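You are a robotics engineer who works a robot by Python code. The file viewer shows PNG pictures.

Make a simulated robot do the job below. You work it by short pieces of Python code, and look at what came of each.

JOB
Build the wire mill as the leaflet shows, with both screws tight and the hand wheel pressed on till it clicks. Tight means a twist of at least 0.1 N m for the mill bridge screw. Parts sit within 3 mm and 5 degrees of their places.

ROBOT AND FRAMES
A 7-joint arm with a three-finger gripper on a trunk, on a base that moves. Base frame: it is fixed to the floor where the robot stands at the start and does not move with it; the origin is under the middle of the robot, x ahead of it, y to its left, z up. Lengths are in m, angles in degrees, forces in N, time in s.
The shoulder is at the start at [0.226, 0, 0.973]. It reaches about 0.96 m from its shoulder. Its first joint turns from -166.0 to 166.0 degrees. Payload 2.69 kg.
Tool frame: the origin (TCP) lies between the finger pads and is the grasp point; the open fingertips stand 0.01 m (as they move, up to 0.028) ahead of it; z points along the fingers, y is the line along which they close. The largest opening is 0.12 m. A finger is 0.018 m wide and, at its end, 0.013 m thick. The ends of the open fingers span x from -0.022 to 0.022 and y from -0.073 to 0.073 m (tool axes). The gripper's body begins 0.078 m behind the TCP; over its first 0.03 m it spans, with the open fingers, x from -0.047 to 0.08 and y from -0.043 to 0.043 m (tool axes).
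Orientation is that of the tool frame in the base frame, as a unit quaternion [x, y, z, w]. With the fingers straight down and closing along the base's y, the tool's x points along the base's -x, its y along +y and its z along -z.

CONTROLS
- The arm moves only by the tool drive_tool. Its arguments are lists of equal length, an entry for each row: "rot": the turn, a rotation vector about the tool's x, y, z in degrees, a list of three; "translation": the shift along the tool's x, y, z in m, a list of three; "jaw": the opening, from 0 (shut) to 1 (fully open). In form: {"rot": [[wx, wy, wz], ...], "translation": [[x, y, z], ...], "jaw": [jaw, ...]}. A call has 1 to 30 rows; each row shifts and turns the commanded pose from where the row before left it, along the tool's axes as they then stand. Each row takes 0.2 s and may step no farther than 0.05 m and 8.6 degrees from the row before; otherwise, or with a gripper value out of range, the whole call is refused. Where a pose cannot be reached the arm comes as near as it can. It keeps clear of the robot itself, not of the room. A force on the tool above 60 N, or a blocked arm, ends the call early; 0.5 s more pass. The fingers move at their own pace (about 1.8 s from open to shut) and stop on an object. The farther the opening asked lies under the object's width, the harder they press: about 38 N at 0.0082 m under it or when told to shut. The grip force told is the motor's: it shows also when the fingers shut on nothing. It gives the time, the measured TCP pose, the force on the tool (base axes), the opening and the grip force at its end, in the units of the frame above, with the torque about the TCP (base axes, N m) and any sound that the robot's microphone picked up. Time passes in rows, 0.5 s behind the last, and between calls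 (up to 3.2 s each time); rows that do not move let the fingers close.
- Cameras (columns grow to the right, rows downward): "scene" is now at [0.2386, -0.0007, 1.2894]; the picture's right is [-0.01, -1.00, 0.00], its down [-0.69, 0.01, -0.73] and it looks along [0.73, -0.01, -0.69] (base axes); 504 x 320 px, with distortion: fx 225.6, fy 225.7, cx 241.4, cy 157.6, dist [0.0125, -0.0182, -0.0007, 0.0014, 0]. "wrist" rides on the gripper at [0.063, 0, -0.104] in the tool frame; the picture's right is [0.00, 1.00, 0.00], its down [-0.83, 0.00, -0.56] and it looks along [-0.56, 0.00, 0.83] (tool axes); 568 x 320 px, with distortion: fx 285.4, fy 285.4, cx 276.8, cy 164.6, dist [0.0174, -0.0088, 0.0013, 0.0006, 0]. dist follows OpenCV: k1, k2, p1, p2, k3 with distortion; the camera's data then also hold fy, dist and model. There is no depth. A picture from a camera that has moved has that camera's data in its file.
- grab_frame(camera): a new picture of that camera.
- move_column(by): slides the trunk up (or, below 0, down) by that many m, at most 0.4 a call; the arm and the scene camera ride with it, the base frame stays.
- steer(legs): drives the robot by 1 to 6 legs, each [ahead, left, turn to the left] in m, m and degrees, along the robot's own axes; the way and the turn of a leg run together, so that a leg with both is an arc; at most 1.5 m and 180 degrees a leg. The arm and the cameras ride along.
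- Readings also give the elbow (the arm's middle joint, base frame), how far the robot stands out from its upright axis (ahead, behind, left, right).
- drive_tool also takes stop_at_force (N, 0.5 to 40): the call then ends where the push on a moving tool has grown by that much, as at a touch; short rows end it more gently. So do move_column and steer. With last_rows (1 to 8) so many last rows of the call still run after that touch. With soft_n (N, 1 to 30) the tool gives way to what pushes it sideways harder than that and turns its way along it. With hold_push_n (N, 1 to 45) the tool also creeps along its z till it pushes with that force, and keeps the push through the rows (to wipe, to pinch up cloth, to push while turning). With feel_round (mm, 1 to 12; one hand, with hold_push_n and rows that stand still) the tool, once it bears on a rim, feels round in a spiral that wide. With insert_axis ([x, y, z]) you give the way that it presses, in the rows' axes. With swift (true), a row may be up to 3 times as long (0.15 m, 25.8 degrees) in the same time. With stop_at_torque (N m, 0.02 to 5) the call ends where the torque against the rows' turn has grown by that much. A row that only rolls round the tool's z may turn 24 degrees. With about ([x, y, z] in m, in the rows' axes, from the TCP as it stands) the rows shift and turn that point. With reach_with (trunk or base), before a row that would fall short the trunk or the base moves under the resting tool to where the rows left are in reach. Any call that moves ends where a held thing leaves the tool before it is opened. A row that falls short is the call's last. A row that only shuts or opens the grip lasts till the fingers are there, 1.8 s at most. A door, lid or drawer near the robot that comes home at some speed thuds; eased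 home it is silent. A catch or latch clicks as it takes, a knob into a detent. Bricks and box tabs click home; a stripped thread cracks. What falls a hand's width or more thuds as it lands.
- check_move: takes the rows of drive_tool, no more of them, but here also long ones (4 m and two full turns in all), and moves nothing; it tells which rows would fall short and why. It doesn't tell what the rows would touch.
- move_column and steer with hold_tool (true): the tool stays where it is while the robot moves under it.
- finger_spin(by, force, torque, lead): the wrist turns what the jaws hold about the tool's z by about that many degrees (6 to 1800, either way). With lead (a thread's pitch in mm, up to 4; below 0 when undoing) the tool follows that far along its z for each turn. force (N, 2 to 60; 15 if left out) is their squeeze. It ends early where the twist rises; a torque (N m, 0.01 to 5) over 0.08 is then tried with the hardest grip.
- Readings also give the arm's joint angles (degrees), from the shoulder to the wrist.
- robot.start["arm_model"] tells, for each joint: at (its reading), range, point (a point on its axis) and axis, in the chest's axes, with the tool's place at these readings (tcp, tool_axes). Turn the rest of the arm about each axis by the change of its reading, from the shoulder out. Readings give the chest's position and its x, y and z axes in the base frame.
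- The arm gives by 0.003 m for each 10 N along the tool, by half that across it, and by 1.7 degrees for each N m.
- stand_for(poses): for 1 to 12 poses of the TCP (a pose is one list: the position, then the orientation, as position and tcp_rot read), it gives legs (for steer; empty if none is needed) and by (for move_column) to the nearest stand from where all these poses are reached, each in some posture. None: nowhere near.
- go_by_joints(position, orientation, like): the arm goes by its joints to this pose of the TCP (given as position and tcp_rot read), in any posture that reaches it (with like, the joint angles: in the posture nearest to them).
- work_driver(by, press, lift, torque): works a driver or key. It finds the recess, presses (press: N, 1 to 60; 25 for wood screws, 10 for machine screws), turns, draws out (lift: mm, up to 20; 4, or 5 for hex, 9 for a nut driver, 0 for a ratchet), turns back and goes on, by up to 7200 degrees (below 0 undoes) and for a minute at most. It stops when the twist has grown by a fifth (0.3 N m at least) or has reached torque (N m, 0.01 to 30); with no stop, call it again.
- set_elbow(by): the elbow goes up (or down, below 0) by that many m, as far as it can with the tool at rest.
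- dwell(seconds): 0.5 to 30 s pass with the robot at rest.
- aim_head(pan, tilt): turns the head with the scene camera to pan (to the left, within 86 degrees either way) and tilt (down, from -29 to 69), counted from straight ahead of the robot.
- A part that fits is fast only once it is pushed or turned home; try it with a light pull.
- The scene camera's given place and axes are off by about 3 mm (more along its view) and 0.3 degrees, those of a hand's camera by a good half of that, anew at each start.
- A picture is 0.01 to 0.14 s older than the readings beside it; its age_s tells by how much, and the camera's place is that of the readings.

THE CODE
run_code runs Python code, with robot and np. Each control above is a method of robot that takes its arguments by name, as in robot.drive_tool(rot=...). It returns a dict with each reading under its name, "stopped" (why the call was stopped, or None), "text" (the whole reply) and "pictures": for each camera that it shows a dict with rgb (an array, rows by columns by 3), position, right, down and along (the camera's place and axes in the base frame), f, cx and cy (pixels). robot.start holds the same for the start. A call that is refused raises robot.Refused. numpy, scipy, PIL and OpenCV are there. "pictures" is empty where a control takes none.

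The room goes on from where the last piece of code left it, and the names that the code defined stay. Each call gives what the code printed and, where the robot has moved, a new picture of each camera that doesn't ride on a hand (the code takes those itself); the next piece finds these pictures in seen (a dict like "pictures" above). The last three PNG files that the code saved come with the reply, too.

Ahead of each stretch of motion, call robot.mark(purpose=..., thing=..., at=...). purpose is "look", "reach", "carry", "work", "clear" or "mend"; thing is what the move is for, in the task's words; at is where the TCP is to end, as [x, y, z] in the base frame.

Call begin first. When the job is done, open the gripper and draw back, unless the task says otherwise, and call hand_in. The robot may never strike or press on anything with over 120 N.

Request:
begin()

```text
The code runs in /workdir/runs/start0.
time_s: 0.0
position: [0.4849, -0.1134, 1.0849]
tcp_rot: [0.0, 1.0, -0.001, 0.0]
contact_force: [0.6, 0.3, -1.3]
torque: [0.03, 0.02, -0.02]
grip_width: 0.12
grasp_force: 0.0
joint angles: [-43.9, 114.4, 43.7, 114.7, 44.1, 115.2, 87.9]
elbow: [0.4713, 0.2025, 1.1455]
trunk travel left (down, up): [-0.55, 0.063]
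robot x, y, heading: [0.0038, -0.0032, 0.3]
stands out: [0.554, 0.306, 0.306, 0.306]
chest position: [0.124, -0.0004, 0.9728]
chest axes: [[1.0, 0.0, 0.0], [0.0, 1.0, 0.0], [0.0, 0.0, 1.0]]
head pan, tilt: [-0.5, 43.4]
at 0 s; pictures: scene
```

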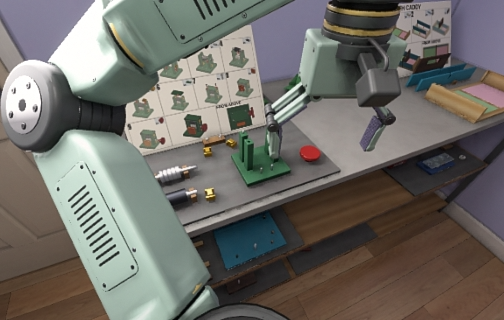

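```python
import numpy as np, cv2
from PIL import Image
for k,v in robot.start.items():
    if k!='pictures': print(k, v)
def save(p,name,scale=3,crop=None):
    im=p['rgb'] if isinstance(p,dict) else p
    if crop is not None:
        x0,y0,x1,y1=crop; im=im[y0:y1,x0:x1]
    im=cv2.resize(np.ascontiguousarray(im),None,fx=scale,fy=scale,interpolation=cv2.INTER_CUBIC)
    Image.fromarray(im).save(name)
r=robot.grab_frame(camera='scene'); S0=r['pictures']['scene']
print({k:v for k,v in S0.items() if k!='rgb'})
r=robot.grab_frame(camera='wrist'); W0=r['pictures']['wrist']
print({k:v for k,v in W0.items() if k!='rgb'})
save(S0,'s0.png',3); save(W0,'w0.png',3)
```

```text
stopped None
text time_s: 0.0
position: [0.4849, -0.1134, 1.0849]
tcp_rot: [0.0, 1.0, -0.001, 0.0]
contact_force: [0.6, 0.3, -1.3]
torque: [0.03, 0.02, -0.02]
grip_width: 0.12
grasp_force: 0.0
joint angles: [-43.9, 114.4, 43.7, 114.7, 44.1, 115.2, 87.9]
elbow: [0.4713, 0.2025, 1.1455]
trunk travel left (down, up): [-0.55, 0.063]
robot x, y, heading: [0.0038, -0.0032, 0.3]
stands out: [0.554, 0.306, 0.306, 0.306]
chest position: [0.124, -0.0004, 0.9728]
chest axes: [[1.0, 0.0, 0.0], [0.0, 1.0, 0.0], [0.0, 0.0, 1.0]]
head pan, tilt: [-0.5, 43.4]
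time_s 0.0
position [0.4849, -0.1134, 1.0849]
tcp_rot [0.0, 1.0, -0.001, 0.0]
contact_force [0.6, 0.3, -1.3]
torque [0.03, 0.02, -0.02]
grip_width 0.12
grasp_force 0.0
joint angles [-43.9, 114.4, 43.7, 114.7, 44.1, 115.2, 87.9]
elbow [0.4713, 0.2025, 1.1455]
trunk travel left (down, up) [-0.55, 0.063]
robot x, y, heading [0.0038, -0.0032, 0.3]
stands out [0.554, 0.306, 0.306, 0.306]
chest position [0.124, -0.0004, 0.9728]
chest axes [[1.0, 0.0, 0.0], [0.0, 1.0, 0.0], [0.0, 0.0, 1.0]]
head pan, tilt [-0.5, 43.4]
arm_model {'at': [-43.93, 114.43, 43.71, 114.67, 44.07, 115.16, 87.92], 'range': [[-164.0, 164.0], [-66.0, 124.0], [-147.0, 147.0], [2.0, 147.0], [-164.0, 164.0], [-115.0, 115.0], [-172.0, 172.0]], 'point': [[0.1, 0.0, 0.1], [0.1, 0.0, 0.0], [0.1708, 0.0682, 0.0447], [0.3454, 0.2025, 0.1721], [0.3664, 0.1082, 0.2441], [0.3582, -0.1131, 0.3482], [0.3582, -0.1132, 0.2782]], 'axis': [[0.0, 0.0, -1.0], [0.6938, -0.7201, 0.0], [0.6557, 0.6317, 0.4136], [0.7073, -0.3222, -0.6292], [-0.0335, -0.9044, 0.4255], [0.9993, -0.0369, 0.0003], [0.0003, -0.0003, -1.0]], 'slides': [False, False, False, False, False, False, False], 'tcp': [0.3583, -0.1132, 0.1128], 'tool_axes': [[-1.0, 0.0006, -0.0003], [0.0006, 1.0, -0.0003], [0.0003, -0.0003, -1.0]]}
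{'position': array([ 2.3860e-01, -7.0000e-04,  1.2894e+00]), 'right': array([-0.0083, -1.    ,  0.    ]), 'down': array([-0.687 ,  0.0057, -0.7267]), 'along': array([ 0.7267, -0.0061, -0.687 ]), 'f': 225.6, 'cx': 241.4, 'cy': 157.6, 'fy': 225.7, 'dist': array([ 0.0125, -0.0182, -0.0007,  0.0014,  0.    ]), 'model': 'radial', 'age_s': 0.046}
{'position': array([ 0.4207, -0.1128,  1.1883]), 'right': array([-4.3e-03,  1.0e+00,  2.0e-04]), 'down': array([0.8318, 0.0036, 0.5551]), 'along': array([ 0.5551,  0.0026, -0.8318]), 'f': 285.4, 'cx': 276.8, 'cy': 164.6, 'fy': 285.4, 'dist': array([ 0.0174, -0.0088,  0.0013,  0.0006,  0.    ]), 'model': 'radial', 'age_s': 0.046}
at 0 s; pictures: s0.png, w0.png
```

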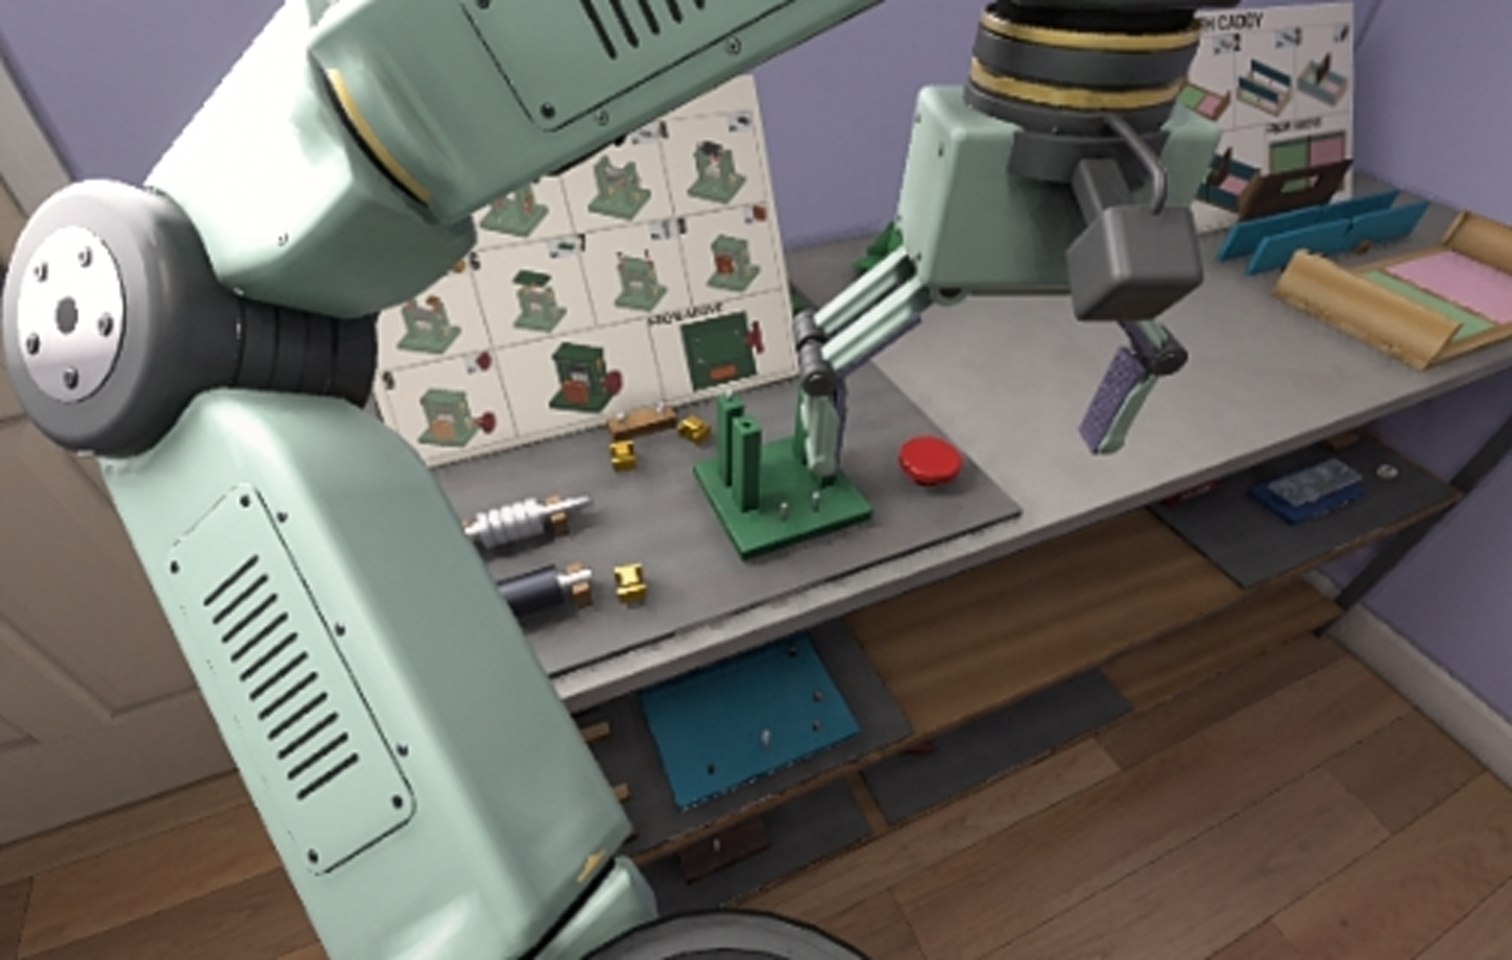

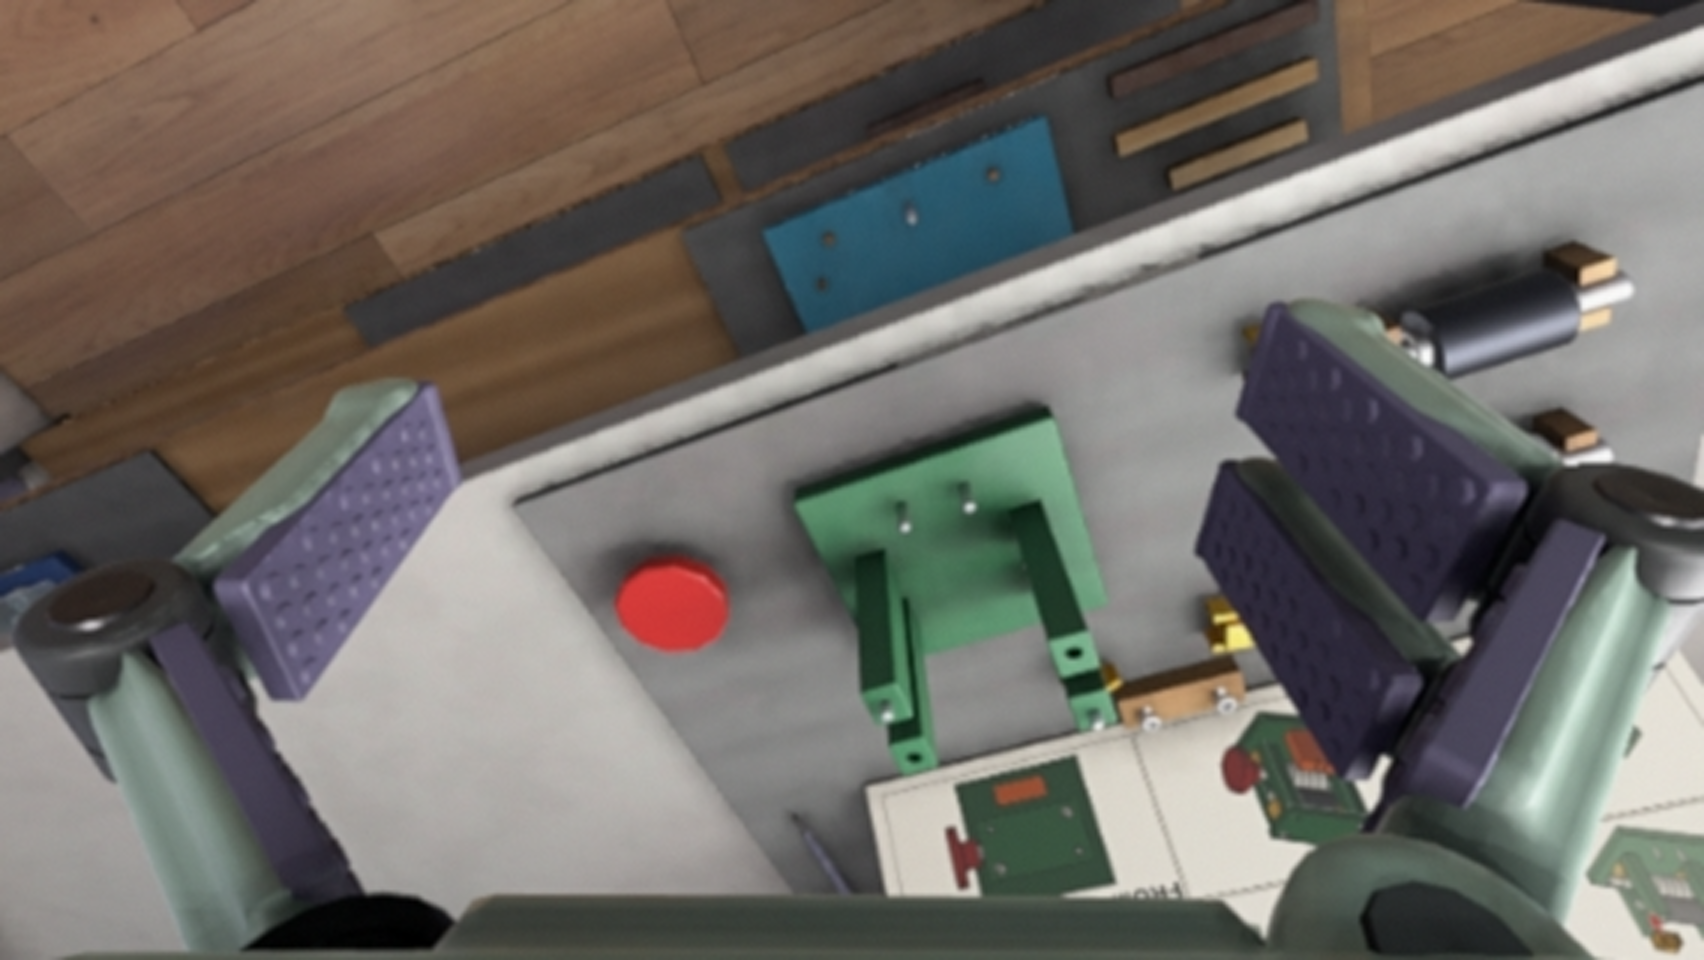

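```python
from scipy.spatial.transform import Rotation as Rot
np.set_printoptions(precision=4,suppress=True,linewidth=150)
def KD(p): return np.array([[p['f'],0,p['cx']],[0,p['fy'],p['cy']],[0,0,1.]]), np.array(p['dist'],float)
def camR(p):
    R=np.array([p['right'],p['down'],p['along']],float).T
    u,s,vt=np.linalg.svd(R); return u@vt
def ray(p,uv):
    K,D=KD(p)
    n=cv2.undistortPoints(np.array(uv,float).reshape(1,1,2),K,D).ravel()
    d=camR(p)@np.array([n[0],n[1],1.]); return np.array(p['position'],float), d/np.linalg.norm(d)
def proj(p,X):
    K,D=KD(p); X=np.atleast_2d(np.array(X,float))
    c=(X-np.array(p['position']))@camR(p)
    uv,_=cv2.projectPoints(c,np.zeros(3),np.zeros(3),K,D); return uv.reshape(-1,2)
def onz(p,uv,z):
    o,d=ray(p,uv); return o+d*(z-o[2])/d[2]
def tri(*obs):
    A=np.zeros((3,3));b=np.zeros(3)
    for p,uv in obs:
        o,d=ray(p,uv); M=np.eye(3)-np.outer(d,d); A+=M;b+=M@o
    X=np.linalg.solve(A,b)
    return X,[np.round(proj(p,X)[0]-uv,1).tolist() for p,uv in obs]
def z3(u,v,s=3,x0=0,y0=0): return ((u+.5)/s-.5+x0,(v+.5)/s-.5+y0)
for n,a,b in [('mat corner',(1020,512),(517,502)),('base FR',(871,510),(796,497)),('base FL',(745,551),(1051,415)),('wheel',(930,458),(673,605)),('pin L',(784,506),(969,506)),('pin R',(816,495),(905,525)),('post FL',(746,424),(1073,652)),('screwL',(620,414),(1226,704)),('screwR',(659,408),(1150,721)),('leaflet corner',(799,374),(866,787))]:
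    print(n,tri((S0,z3(*a)),(W0,z3(*b))))
save(S0,'a.png',7,(115,15,285,165))
save(W0['rgb'][::-1,::-1],'b.png',5,(0,0,330,130))
```

```text
mat corner (array([ 0.6439, -0.2591,  0.8592]), [[-0.7, -0.3], [-1.2, -0.6]])
base FR (array([ 0.6318, -0.1272,  0.8743]), [[0.1, 0.1], [0.2, 0.2]])
base FL (array([ 0.5928, -0.0195,  0.8689]), [[-0.0, -0.1], [-0.1, -0.1]])
wheel (array([ 0.681 , -0.1845,  0.8892]), [[-0.1, -0.1], [-0.2, -0.2]])
pin L (array([ 0.6295, -0.0527,  0.8831]), [[-0.1, -0.1], [-0.2, -0.3]])
pin R (array([ 0.6369, -0.0799,  0.8877]), [[0.0, 0.0], [0.0, 0.1]])
post FL (array([ 0.6489, -0.0207,  0.9536]), [[0.1, 0.4], [0.4, 0.8]])
screwL (array([0.767 , 0.0989, 0.8704]), [[0.1, 0.4], [0.3, 0.9]])
screwR (array([0.7807, 0.0615, 0.8686]), [[0.0, 0.0], [0.0, 0.0]])
leaflet corner (array([ 0.8669, -0.0891,  0.8473]), [[0.1, 0.3], [0.2, 0.7]])
at 0 s; pictures: a.png, b.png
```

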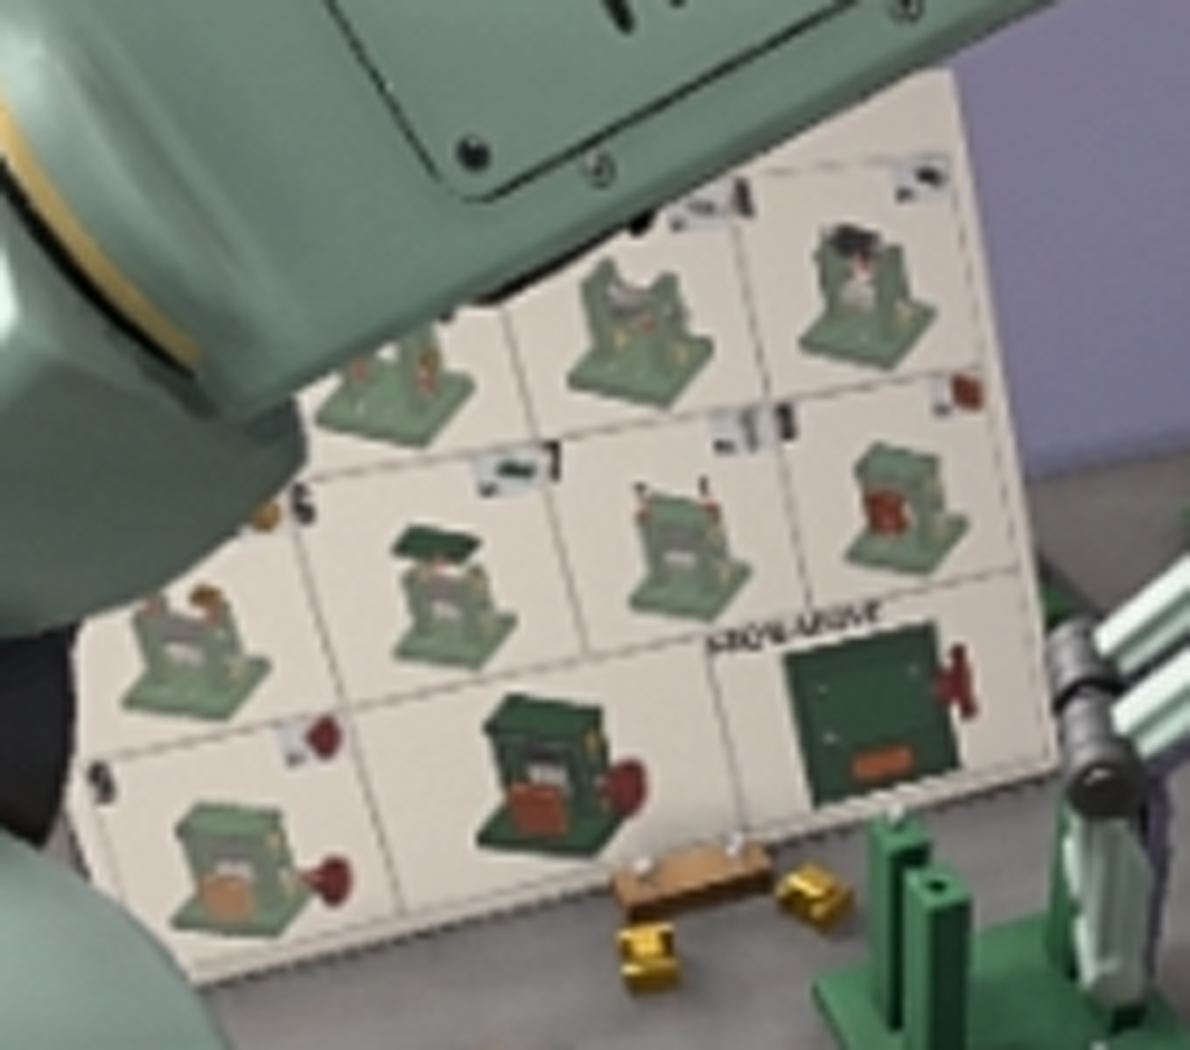

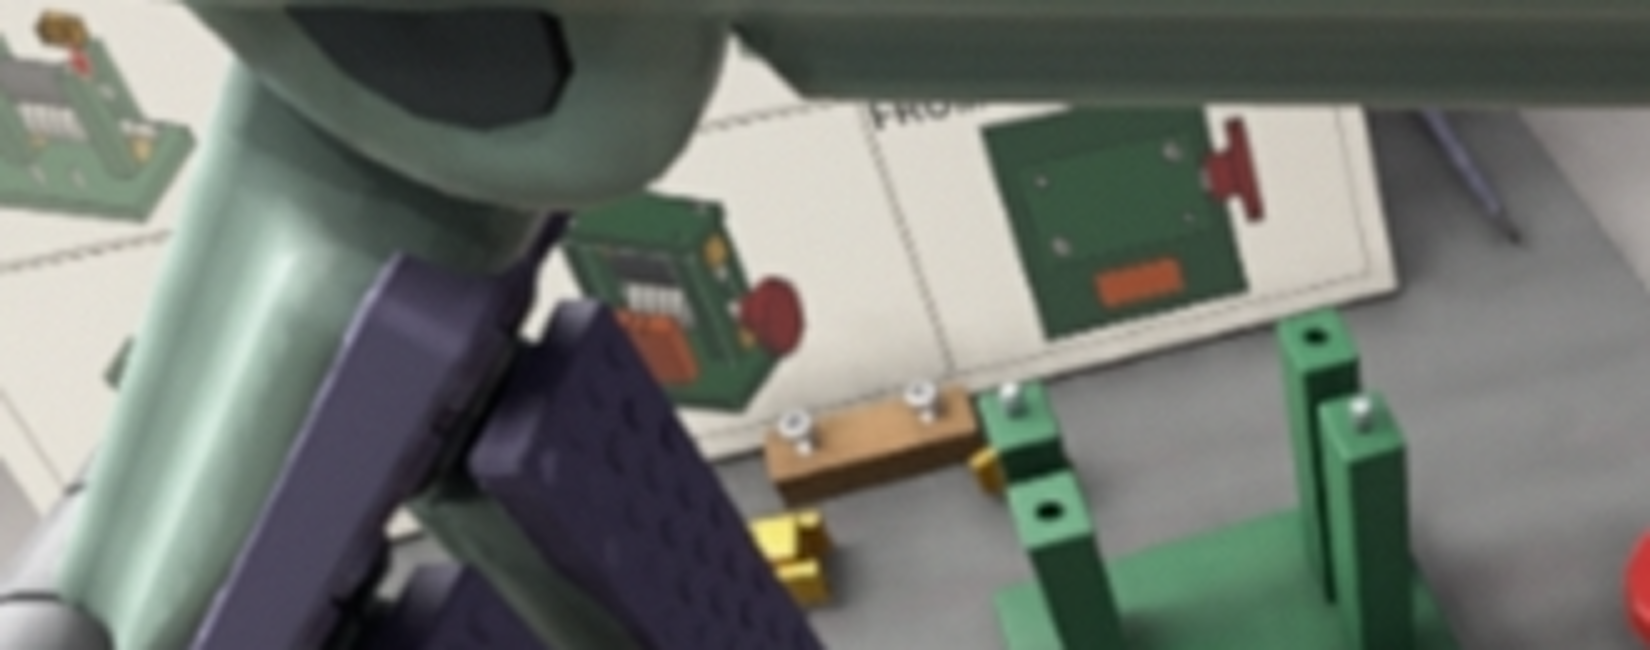

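```python
from scipy.optimize import least_squares
zt=0.857
BL=onz(S0,z3(190,985,7,115,15),zt); BR=onz(S0,z3(1060,765,7,115,15),zt)
print(BL,BR,np.linalg.norm(BL-BR),np.degrees(np.arctan2(*(BL-BR)[[1,0]])))
ev=(BL-BR)/np.linalg.norm(BL-BR)
o,d=ray(S0,z3(950,70,7,115,15)); t=((BR-o)@ev)/(d@ev); TR=o+t*d; print(TR,np.linalg.norm(TR-BR),(TR-BR))
for uv in [(1020,512),(530,675),(850,345)]: print(onz(S0,z3(*uv),zt))
for uv in [(517,502),(1700,77),(790,890)]: print(onz(W0,z3(*uv),zt))
AM=robot.start['arm_model']
q0=np.array(AM['at']);JP=np.array(AM['point']);JA=np.array(AM['axis']);JA/=np.linalg.norm(JA,axis=1)[:,None]
JR=np.array(AM['range'])
def fk(q,chest=np.array([0.124,-0.0004,0.9728]),pts=False):
    R=np.eye(3);t=np.zeros(3);P=[]
    for i in range(7):
        P.append(R@JP[i]+t+chest)
        Ri=Rot.from_rotvec(JA[i]*np.radians(q[i]-q0[i])).as_matrix()
        t=R@(JP[i]-Ri@JP[i])+t; R=R@Ri
    p=R@np.array(AM['tcp'])+t+chest; Rt=R@np.array(AM['tool_axes']).T
    return (p,Rt,np.array(P)) if pts else (p,Rt)
print(fk(q0,pts=True))
```

```text
[0.7077 0.2765 0.857 ] [ 0.8578 -0.0873  0.857 ] 0.39357007219971396 112.42280017631327
[ 0.9899 -0.0327  1.1164] 0.29616741422644377 [0.1321 0.0545 0.2594]
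[ 0.6451 -0.2619  0.857 ]
[0.49   0.1354 0.857 ]
[ 0.9125 -0.1513  0.857 ]
[ 0.6464 -0.2586  0.857 ]
[0.4648 0.19   0.857 ]
[ 0.959  -0.1381  0.857 ]
(array([ 0.4823, -0.1136,  1.0856]), array([[-1.    ,  0.0006,  0.0003],
       [ 0.0006,  1.    , -0.0003],
       [-0.0003, -0.0003, -1.    ]]), array([[ 0.224 , -0.0004,  1.0728],
       [ 0.224 , -0.0004,  0.9728],
       [ 0.2948,  0.0678,  1.0175],
       [ 0.4694,  0.2021,  1.1449],
       [ 0.4904,  0.1078,  1.2169],
       [ 0.4822, -0.1135,  1.321 ],
       [ 0.4822, -0.1136,  1.251 ]]))
at 0 s; pictures: none, as the robot has not moved
```

```python
TH=np.radians(22.3)
U=np.array([np.cos(TH),np.sin(TH),0]);V=np.array([-np.sin(TH),np.cos(TH),0]);Z=np.array([0,0,1.])
RT=np.array([U,V,Z]).T
def T(p): return np.array(p)@RT       # base -> table axes
def B(p): return RT@np.array(p,float) # table -> base
def Rdown(yaw=0,tilt=0,roll=0):
    # yaw rel. to table; tilt: fingers lean forward (about tool y); roll about tool x
    R=Rot.from_euler('z',np.degrees(TH)+yaw,degrees=True).as_matrix()@np.diag([-1,1,-1.])
    return R@Rot.from_euler('y',-tilt,degrees=True).as_matrix()@Rot.from_euler('x',roll,degrees=True).as_matrix()
ST={'r':robot.start,'jaw':1.0}
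def cur():
    r=ST['r']; return np.array(r['position'],float),Rot.from_quat(r['tcp_rot']).as_matrix()
def rows(way,step=0.04,ang=7.5,start=None,jaw0=None,hold=0):
    # way: list of (p,R,jaw); straight pieces, cut into rows
    p,R=start if start is not None else cur(); j=ST['jaw'] if jaw0 is None else jaw0
    rot=[];tr=[];jw=[]
    for w in way:
        p1,R1,j1=w[:3]; st=w[3] if len(w)>3 else step
        p1=p if p1 is None else np.array(p1,float); R1=R if R1 is None else R1; j1=j if j1 is None else j1
        rv=Rot.from_matrix(R.T@R1).as_rotvec()
        n=max(1,int(np.ceil(max(np.linalg.norm(p1-p)/st,np.degrees(np.linalg.norm(rv))/ang)-1e-6)))
        for i in range(n):
            Ri=R@Rot.from_rotvec(rv*i/n).as_matrix()
            tr.append((Ri.T@(p1-p)/n).tolist()); rot.append(np.degrees(rv/n).tolist()); jw.append(float(j+(j1-j)*(i+1)/n))
        p,R,j=p1,R1,j1
    for i in range(hold): tr.append([0,0,0]);rot.append([0,0,0]);jw.append(float(j))
    return dict(rot=rot,translation=tr,jaw=jw),(p,R,j)
def rep(r):
    p,R=cur()
    print('t',r['time_s'],'stopped:',r['stopped'],'| T',T(p),'| F(T)',np.round(T(r['contact_force']),1),'tq',np.round(T(r['torque']),2),'| w',r['grip_width'],'gf',r['grasp_force'],'| q',r['joint angles'])
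    known=('time_s','position','tcp_rot','contact_force','torque','grip_width','grasp_force','joint angles','elbow','trunk travel','robot x','stands out','chest','head pan')
    for l in r['text'].split('\n'):
        if not l.startswith(known): print('   >',l)
def go(way,step=0.04,ang=7.5,hold=0,start=None,**kw):
    a,(p,R,j)=rows(way,step,ang,hold=hold,start=start)
    r=robot.drive_tool(**a,**kw); ST['r']=r; ST['jaw']=j; ST['cmd']=(p,R)
    rep(r); pc,Rc=cur(); print('   err mm(T)',np.round(T(pc-p)*1000,1),'deg(T)',np.round(T(np.degrees(Rot.from_matrix(Rc@R.T).as_rotvec())),2),'rows',len(a['jaw']))
    return r
def chk(way,**kw):
    a,_=rows(way,**kw); r=robot.check_move(**a); print(len(a['jaw']),r['text'])
PIC={}
def snap(name,cam='wrist',scale=3,flip=None):
    p=robot.grab_frame(camera=cam)['pictures'][cam]; p=dict(p); p['tcp']=cur(); PIC[name]=p
    save(p,name+'.png',scale); return p
PIC['S0']=S0;PIC['W0']=W0
print(Rdown(0,16))
tgt=[((0.725,0.075,1.09),Rdown(0,18),1.0)]
chk(tgt)
```

```text
[[-0.8894 -0.3795  0.255 ]
 [-0.3648  0.9252  0.1046]
 [-0.2756  0.     -0.9613]]
8 every row is in reach
at 0 s; pictures: scene
```

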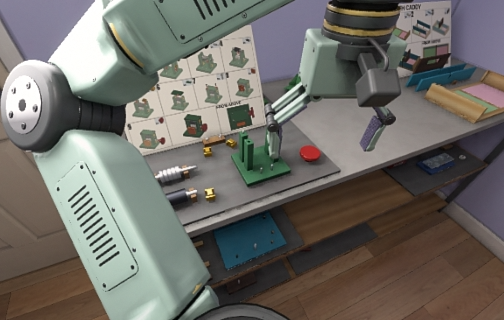

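```python
robot.mark(purpose='look',thing='leaflet and parts of the wire mill',at=[0.715,0.085,1.10])
go([((0.57,0.09,1.10),Rdown(0,6),1.0)])
snap('W1'); snap('S1','scene')
```

```text
t 2.4 stopped: None | T [ 0.5607 -0.1347  1.1017] | F(T) [ 0.2  0.1 -0.6] tq [0.   0.01 0.02] | w 0.12 gf 0.0 | q [-76.0, 115.5, 48.5, 105.8, 55.6, 115.2, 110.6]
   > joints allow a turn about the tool's z of: [60.0, 0.0]
   err mm(T) [-0.8 -1.7  1.7] deg(T) [-0.1   0.18 -0.02] rows 6
at 2 s; pictures: scene, W1.png, S1.png
```

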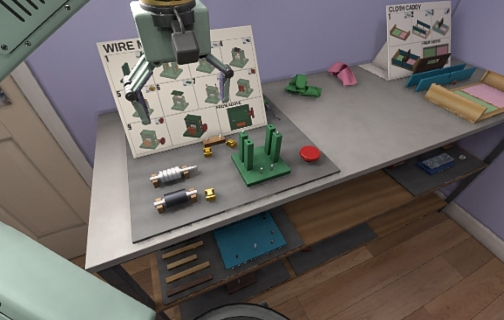

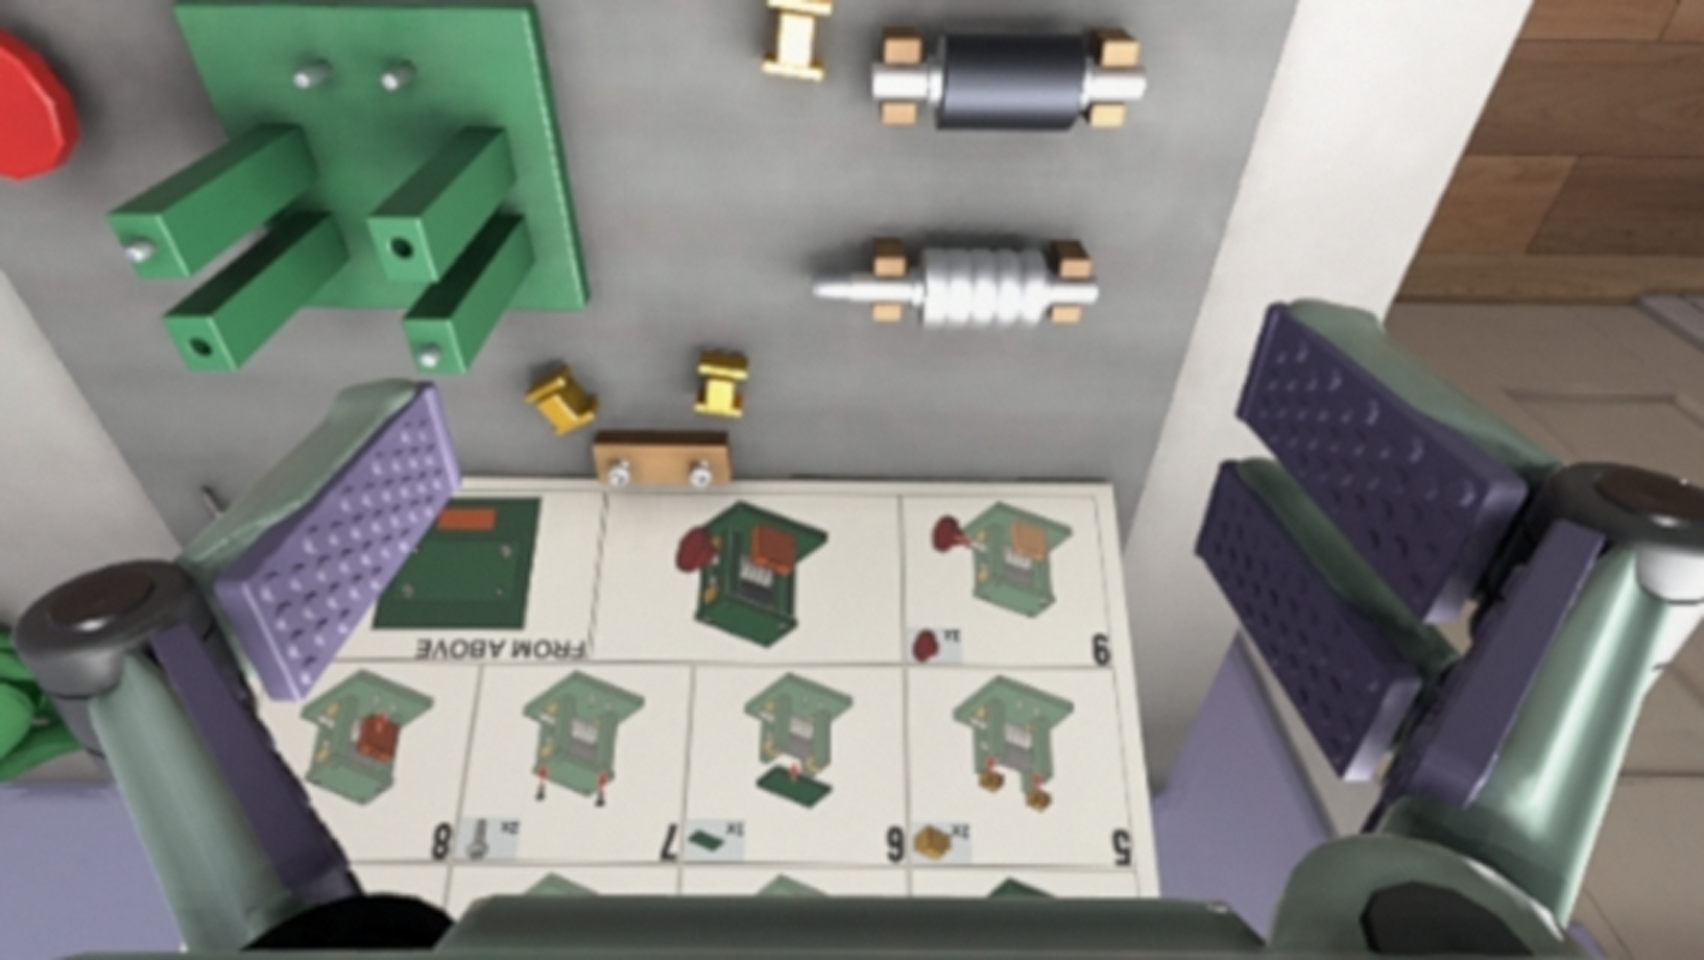

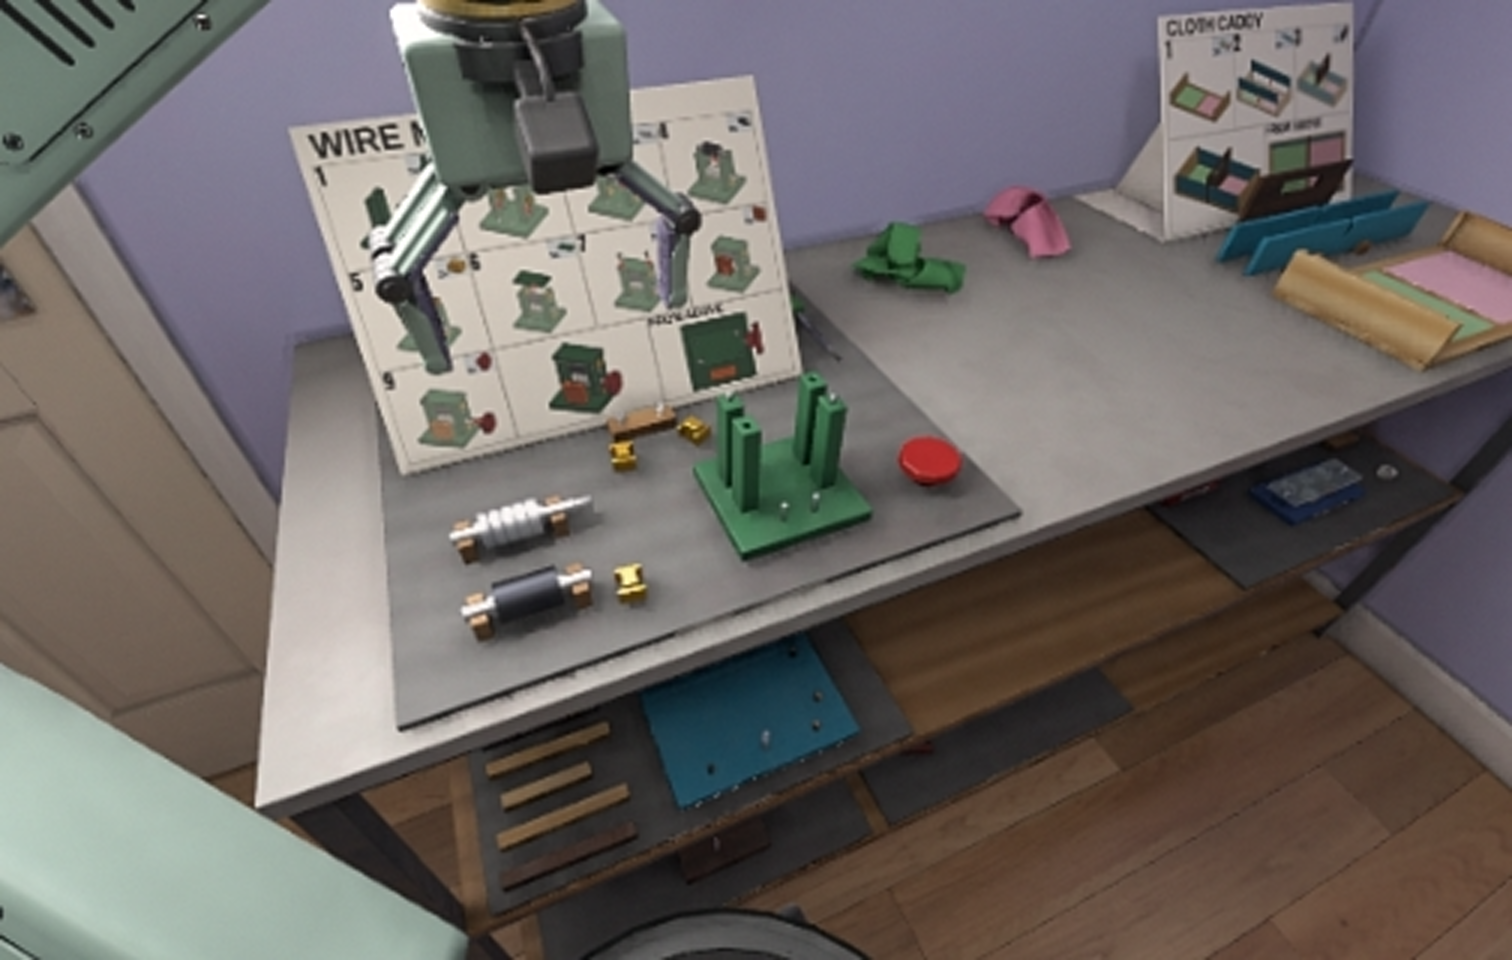

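```python
go([((0.725,0.085,1.115),Rdown(0,22),1.0)])
p=snap('W2'); save(p['rgb'][::-1,::-1],'W2.png',3)
```

```text
t 3.6 stopped: None | T [ 0.7033 -0.1941  1.1163] | F(T) [ 0.3 -0.8  0.5] tq [-0.01  0.05 -0.01] | w 0.12 gf 0.0 | q [-61.9, 119.9, 60.8, 90.8, 77.3, 104.9, 120.6]
   > joints allow a turn about the tool's z of: [50.0, -290.0]
   err mm(T) [0.3 2.4 1.3] deg(T) [0.36 0.06 0.09] rows 4
at 4 s; pictures: scene, W2.png
```

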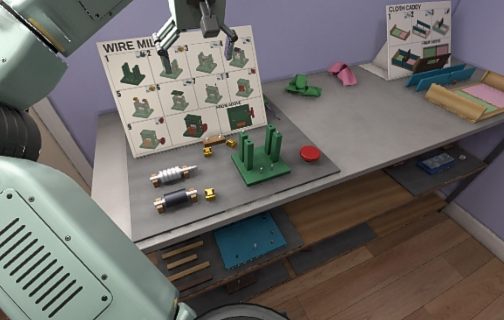

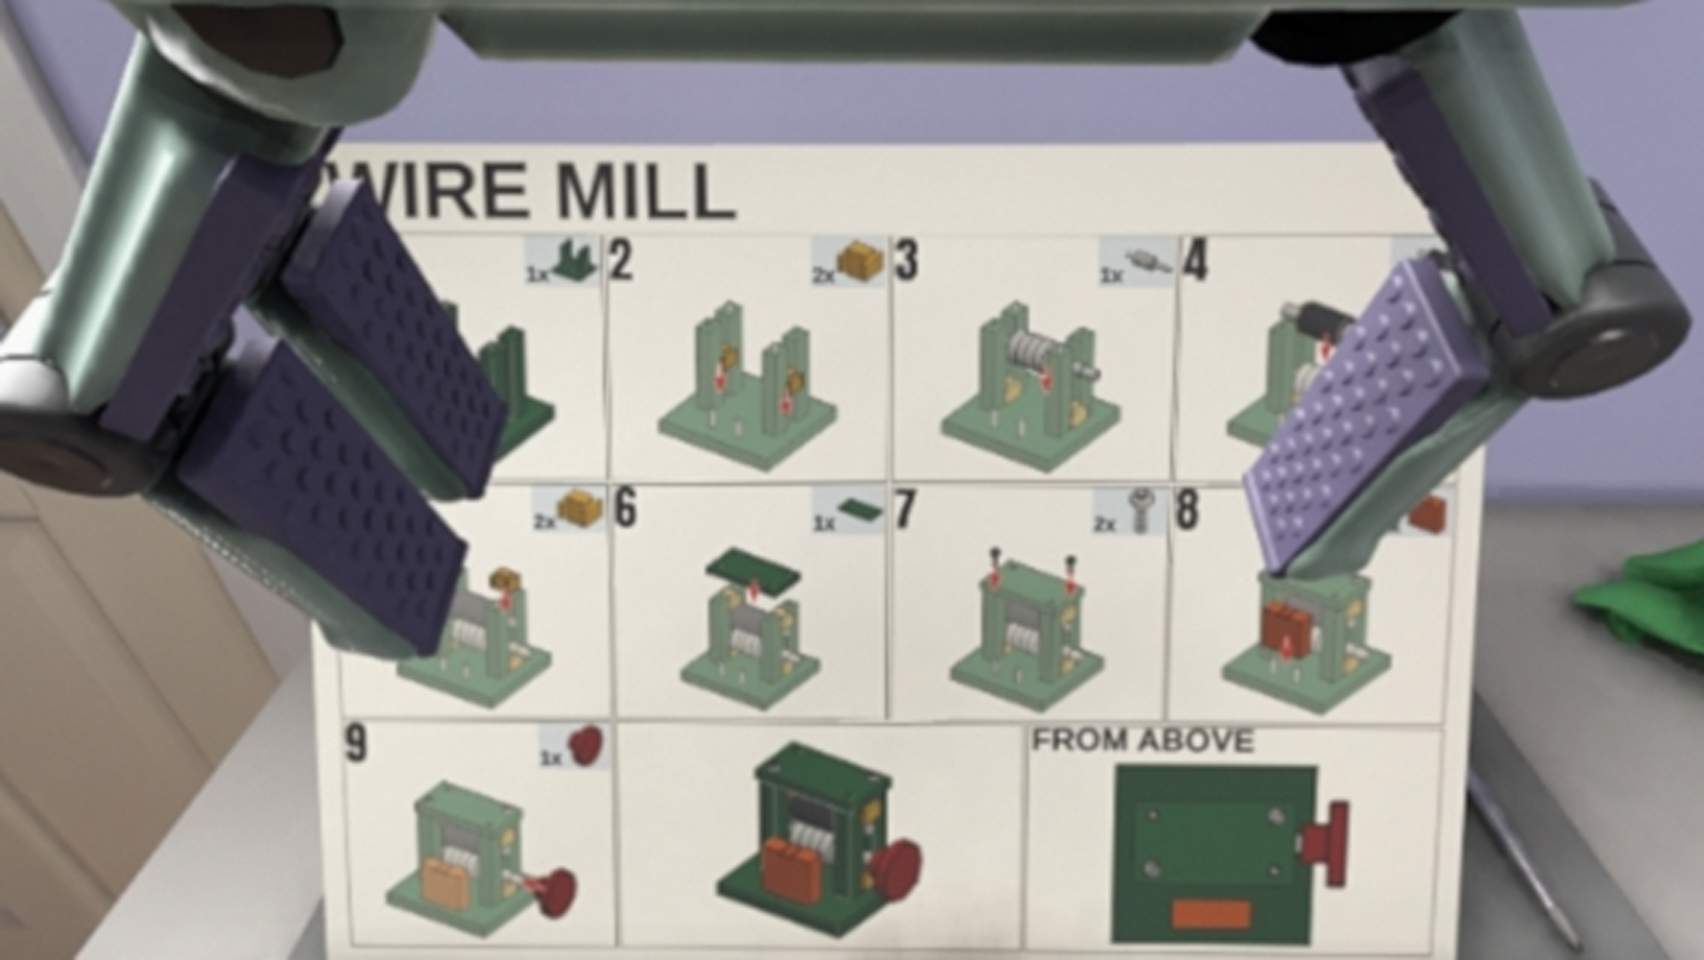

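```python
def snapavg(name,cam='wrist',n=4):
    ps=[robot.grab_frame(camera=cam)['pictures'][cam] for i in range(n)]
    p=dict(ps[-1]); p['rgb']=np.mean([q['rgb'].astype(float) for q in ps],0).round().astype(np.uint8); p['tcp']=cur(); PIC[name]=p; return p
p=snapavg('W2'); f=p['rgb'][::-1,::-1]
def sv(im,name,scale,crop=None,sharp=0.0):
    if isinstance(im,dict): im=im['rgb']
    if crop is not None:
        x0,y0,x1,y1=crop; im=im[y0:y1,x0:x1]
    im=cv2.resize(np.ascontiguousarray(im),None,fx=scale,fy=scale,interpolation=cv2.INTER_LANCZOS4).astype(float)
    if sharp: im=im+sharp*(im-cv2.GaussianBlur(im,(0,0),scale*1.0))
    Image.fromarray(np.clip(im,0,255).astype(np.uint8)).save(name)
sv(f,'a.png',8,(200,75,400,165),1.0); sv(f,'b.png',6,(125,158,400,245),1.0); sv(f,'c.png',7,(230,235,470,320),1.0)
S2=snapavg('S2','scene')
```

```text
at 4 s; pictures: a.png, b.png, c.png
```

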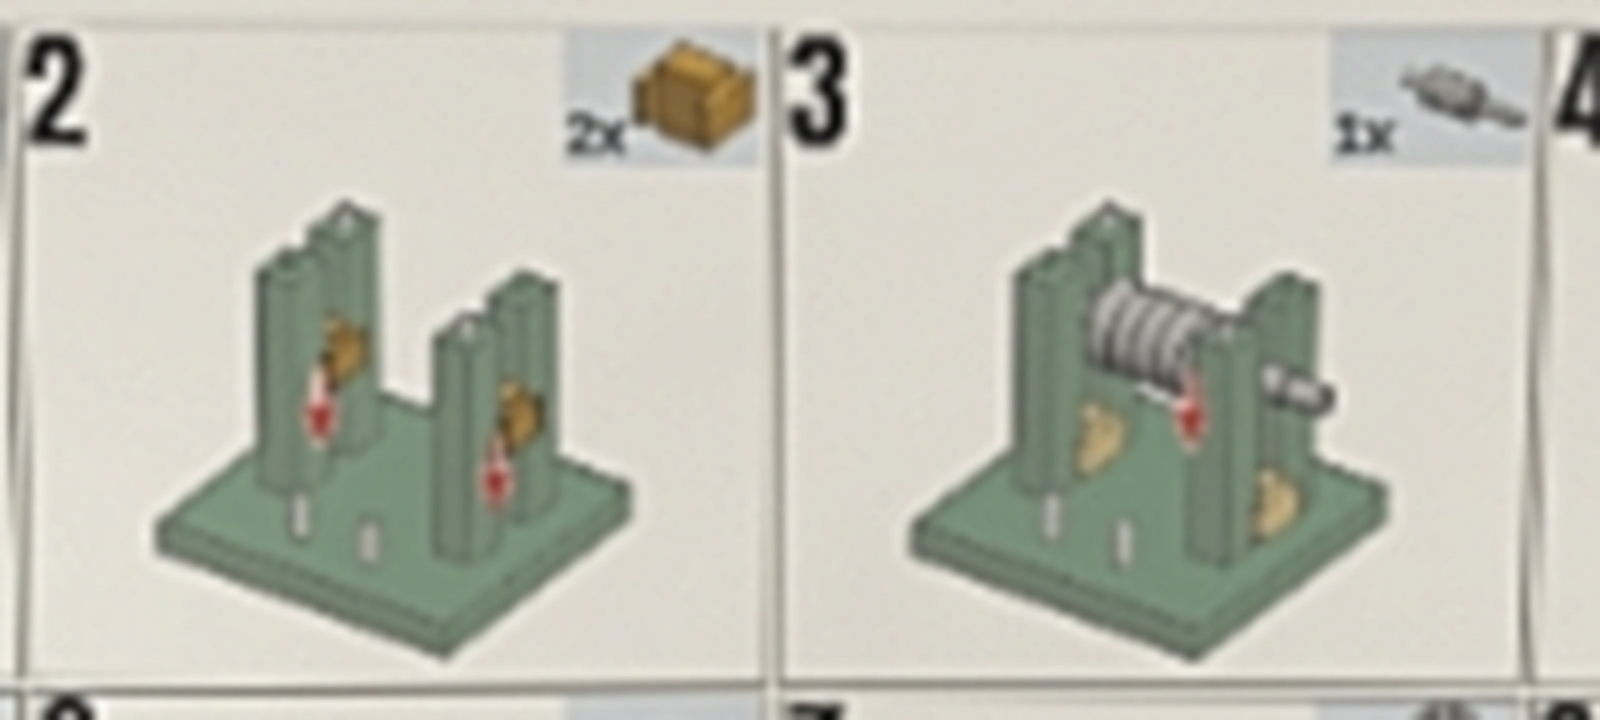

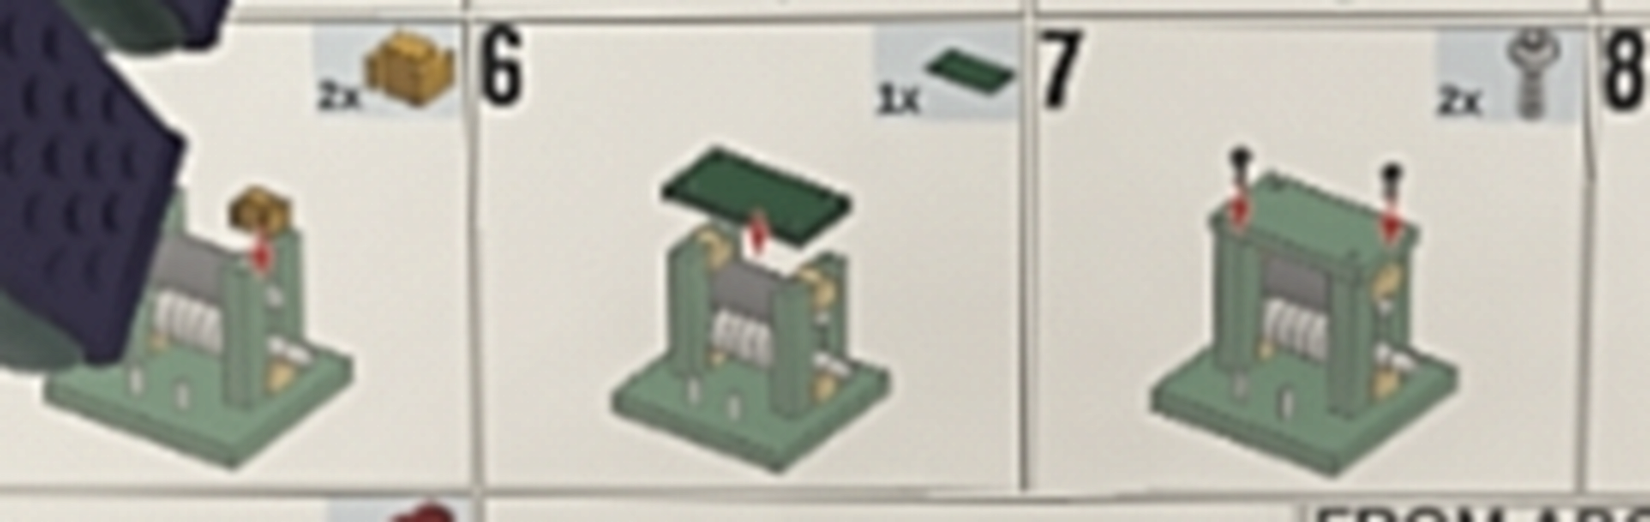

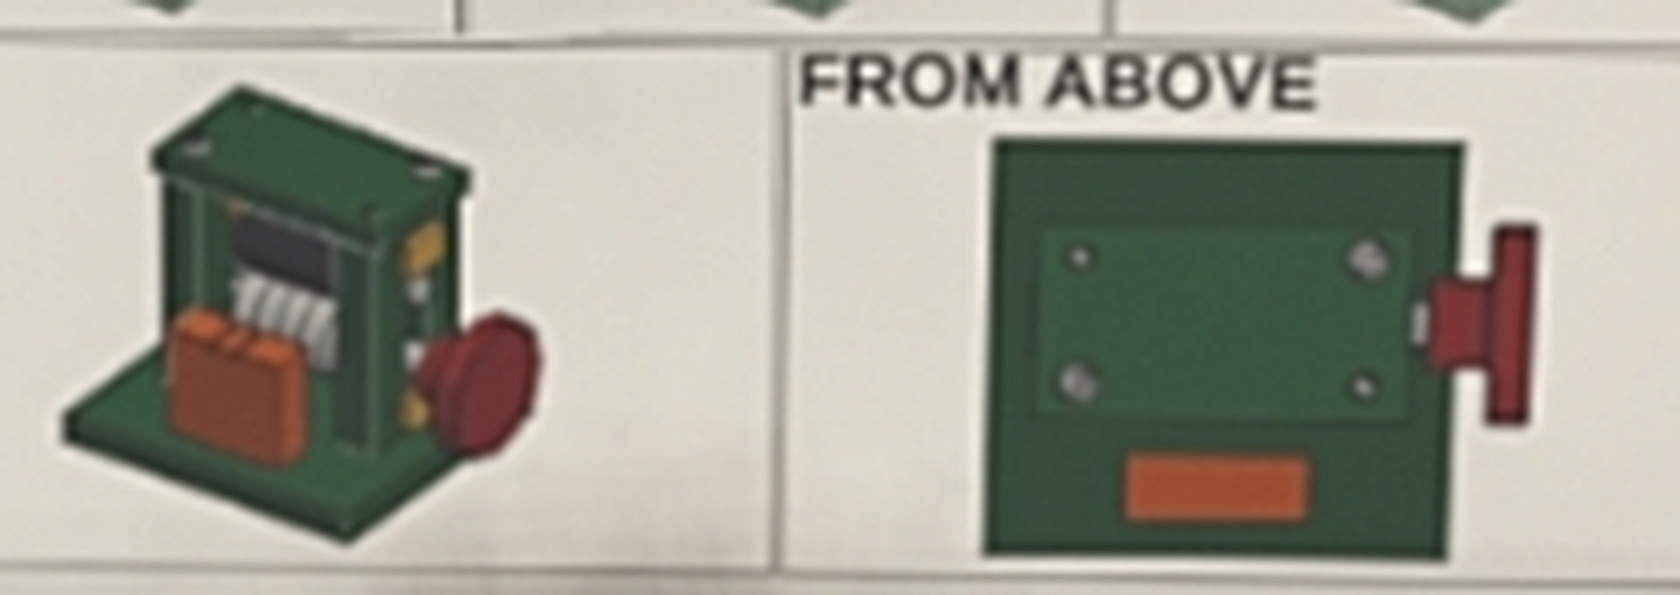

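```python
S1=PIC['S1'];W1=PIC['W1'];W2=PIC['W2']
for n,uv in [('table back',(830,243)),('table back L',(295,345)),('table FL',(258,806)),('mat FL',(400,725)),('mat FR',(1020,512)),('mat R back',(797,290)),('driver tip',(838,360)),('driver handle',(797,302))]:
    print(n,T(onz(S1,z3(*uv),0.856)))
for n,a,b in [('post FL hole',(1073,652),(401,247)),('post BR hole',(913,757),(201,346)),('pin FR',(886,714),(137,253)),('pin BL',(1096,722),(429,357)),('gpin L',(969,506),(393,77)),('gpin R',(905,525),(305,75)),('base FL',(1051,415),(535,5)),('base FR',(796,497),(175,5)),('base BL',(1108,605),(588,304)),('screwL',(1226,704),(701,476)),('screwR',(1150,721),(619,475)),('drv tip',(793,815),(205,488))]:
    X,e=tri((W0,z3(*a)),(W1,z3(*b))); print(n,T(X),e)
sv(S2,'a.png',6,(90,20,340,190),0.8)
sv(S2,'b.png',6,(140,190,330,320),0.8)
sv(W1['rgb'][::-1,::-1],'c.png',6,(170,150,420,320),0.5)
```

```text
table back [ 1.0348 -0.5982  0.856 ]
table back L [1.0397 0.11   0.856 ]
table FL [0.4806 0.1119 0.856 ]
mat FL [0.5022 0.0271 0.856 ]
mat FR [ 0.4984 -0.4886  0.856 ]
mat R back [ 0.9294 -0.4905  0.856 ]
driver tip [ 0.7672 -0.4594  0.856 ]
driver handle [ 0.9016 -0.4763  0.856 ]
post FL hole [ 0.5944 -0.2655  0.9504] [[-0.0, 0.0], [0.0, -0.0]]
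post BR hole [ 0.6288 -0.3415  0.9504] [[-0.0, 0.1], [0.1, -0.1]]
pin FR [ 0.5943 -0.3413  0.9559] [[-0.0, 0.1], [0.1, -0.1]]
pin BL [ 0.6297 -0.2658  0.9555] [[0.0, -0.1], [-0.1, 0.1]]
gpin L [ 0.5651 -0.2872  0.8791] [[0.3, -0.6], [-0.5, 0.6]]
gpin R [ 0.5643 -0.3167  0.8794] [[0.1, -0.3], [-0.3, 0.3]]
base FL [ 0.5474 -0.2411  0.8567] [[0.6, -1.1], [-1.0, 1.1]]
base FR [ 0.5457 -0.3628  0.8597] [[-0.3, 0.8], [0.7, -0.8]]
base BL [ 0.6596 -0.2414  0.8622] [[0.4, -1.0], [-0.8, 0.9]]
screwL [ 0.7478 -0.1993  0.8681] [[0.0, -0.0], [-0.0, 0.0]]
screwR [ 0.7476 -0.2394  0.8674] [[-0.1, 0.2], [0.2, -0.2]]
drv tip [ 0.7707 -0.462   0.8507] [[-0.0, 0.1], [0.1, -0.1]]
at 4 s; pictures: a.png, b.png, c.png
```

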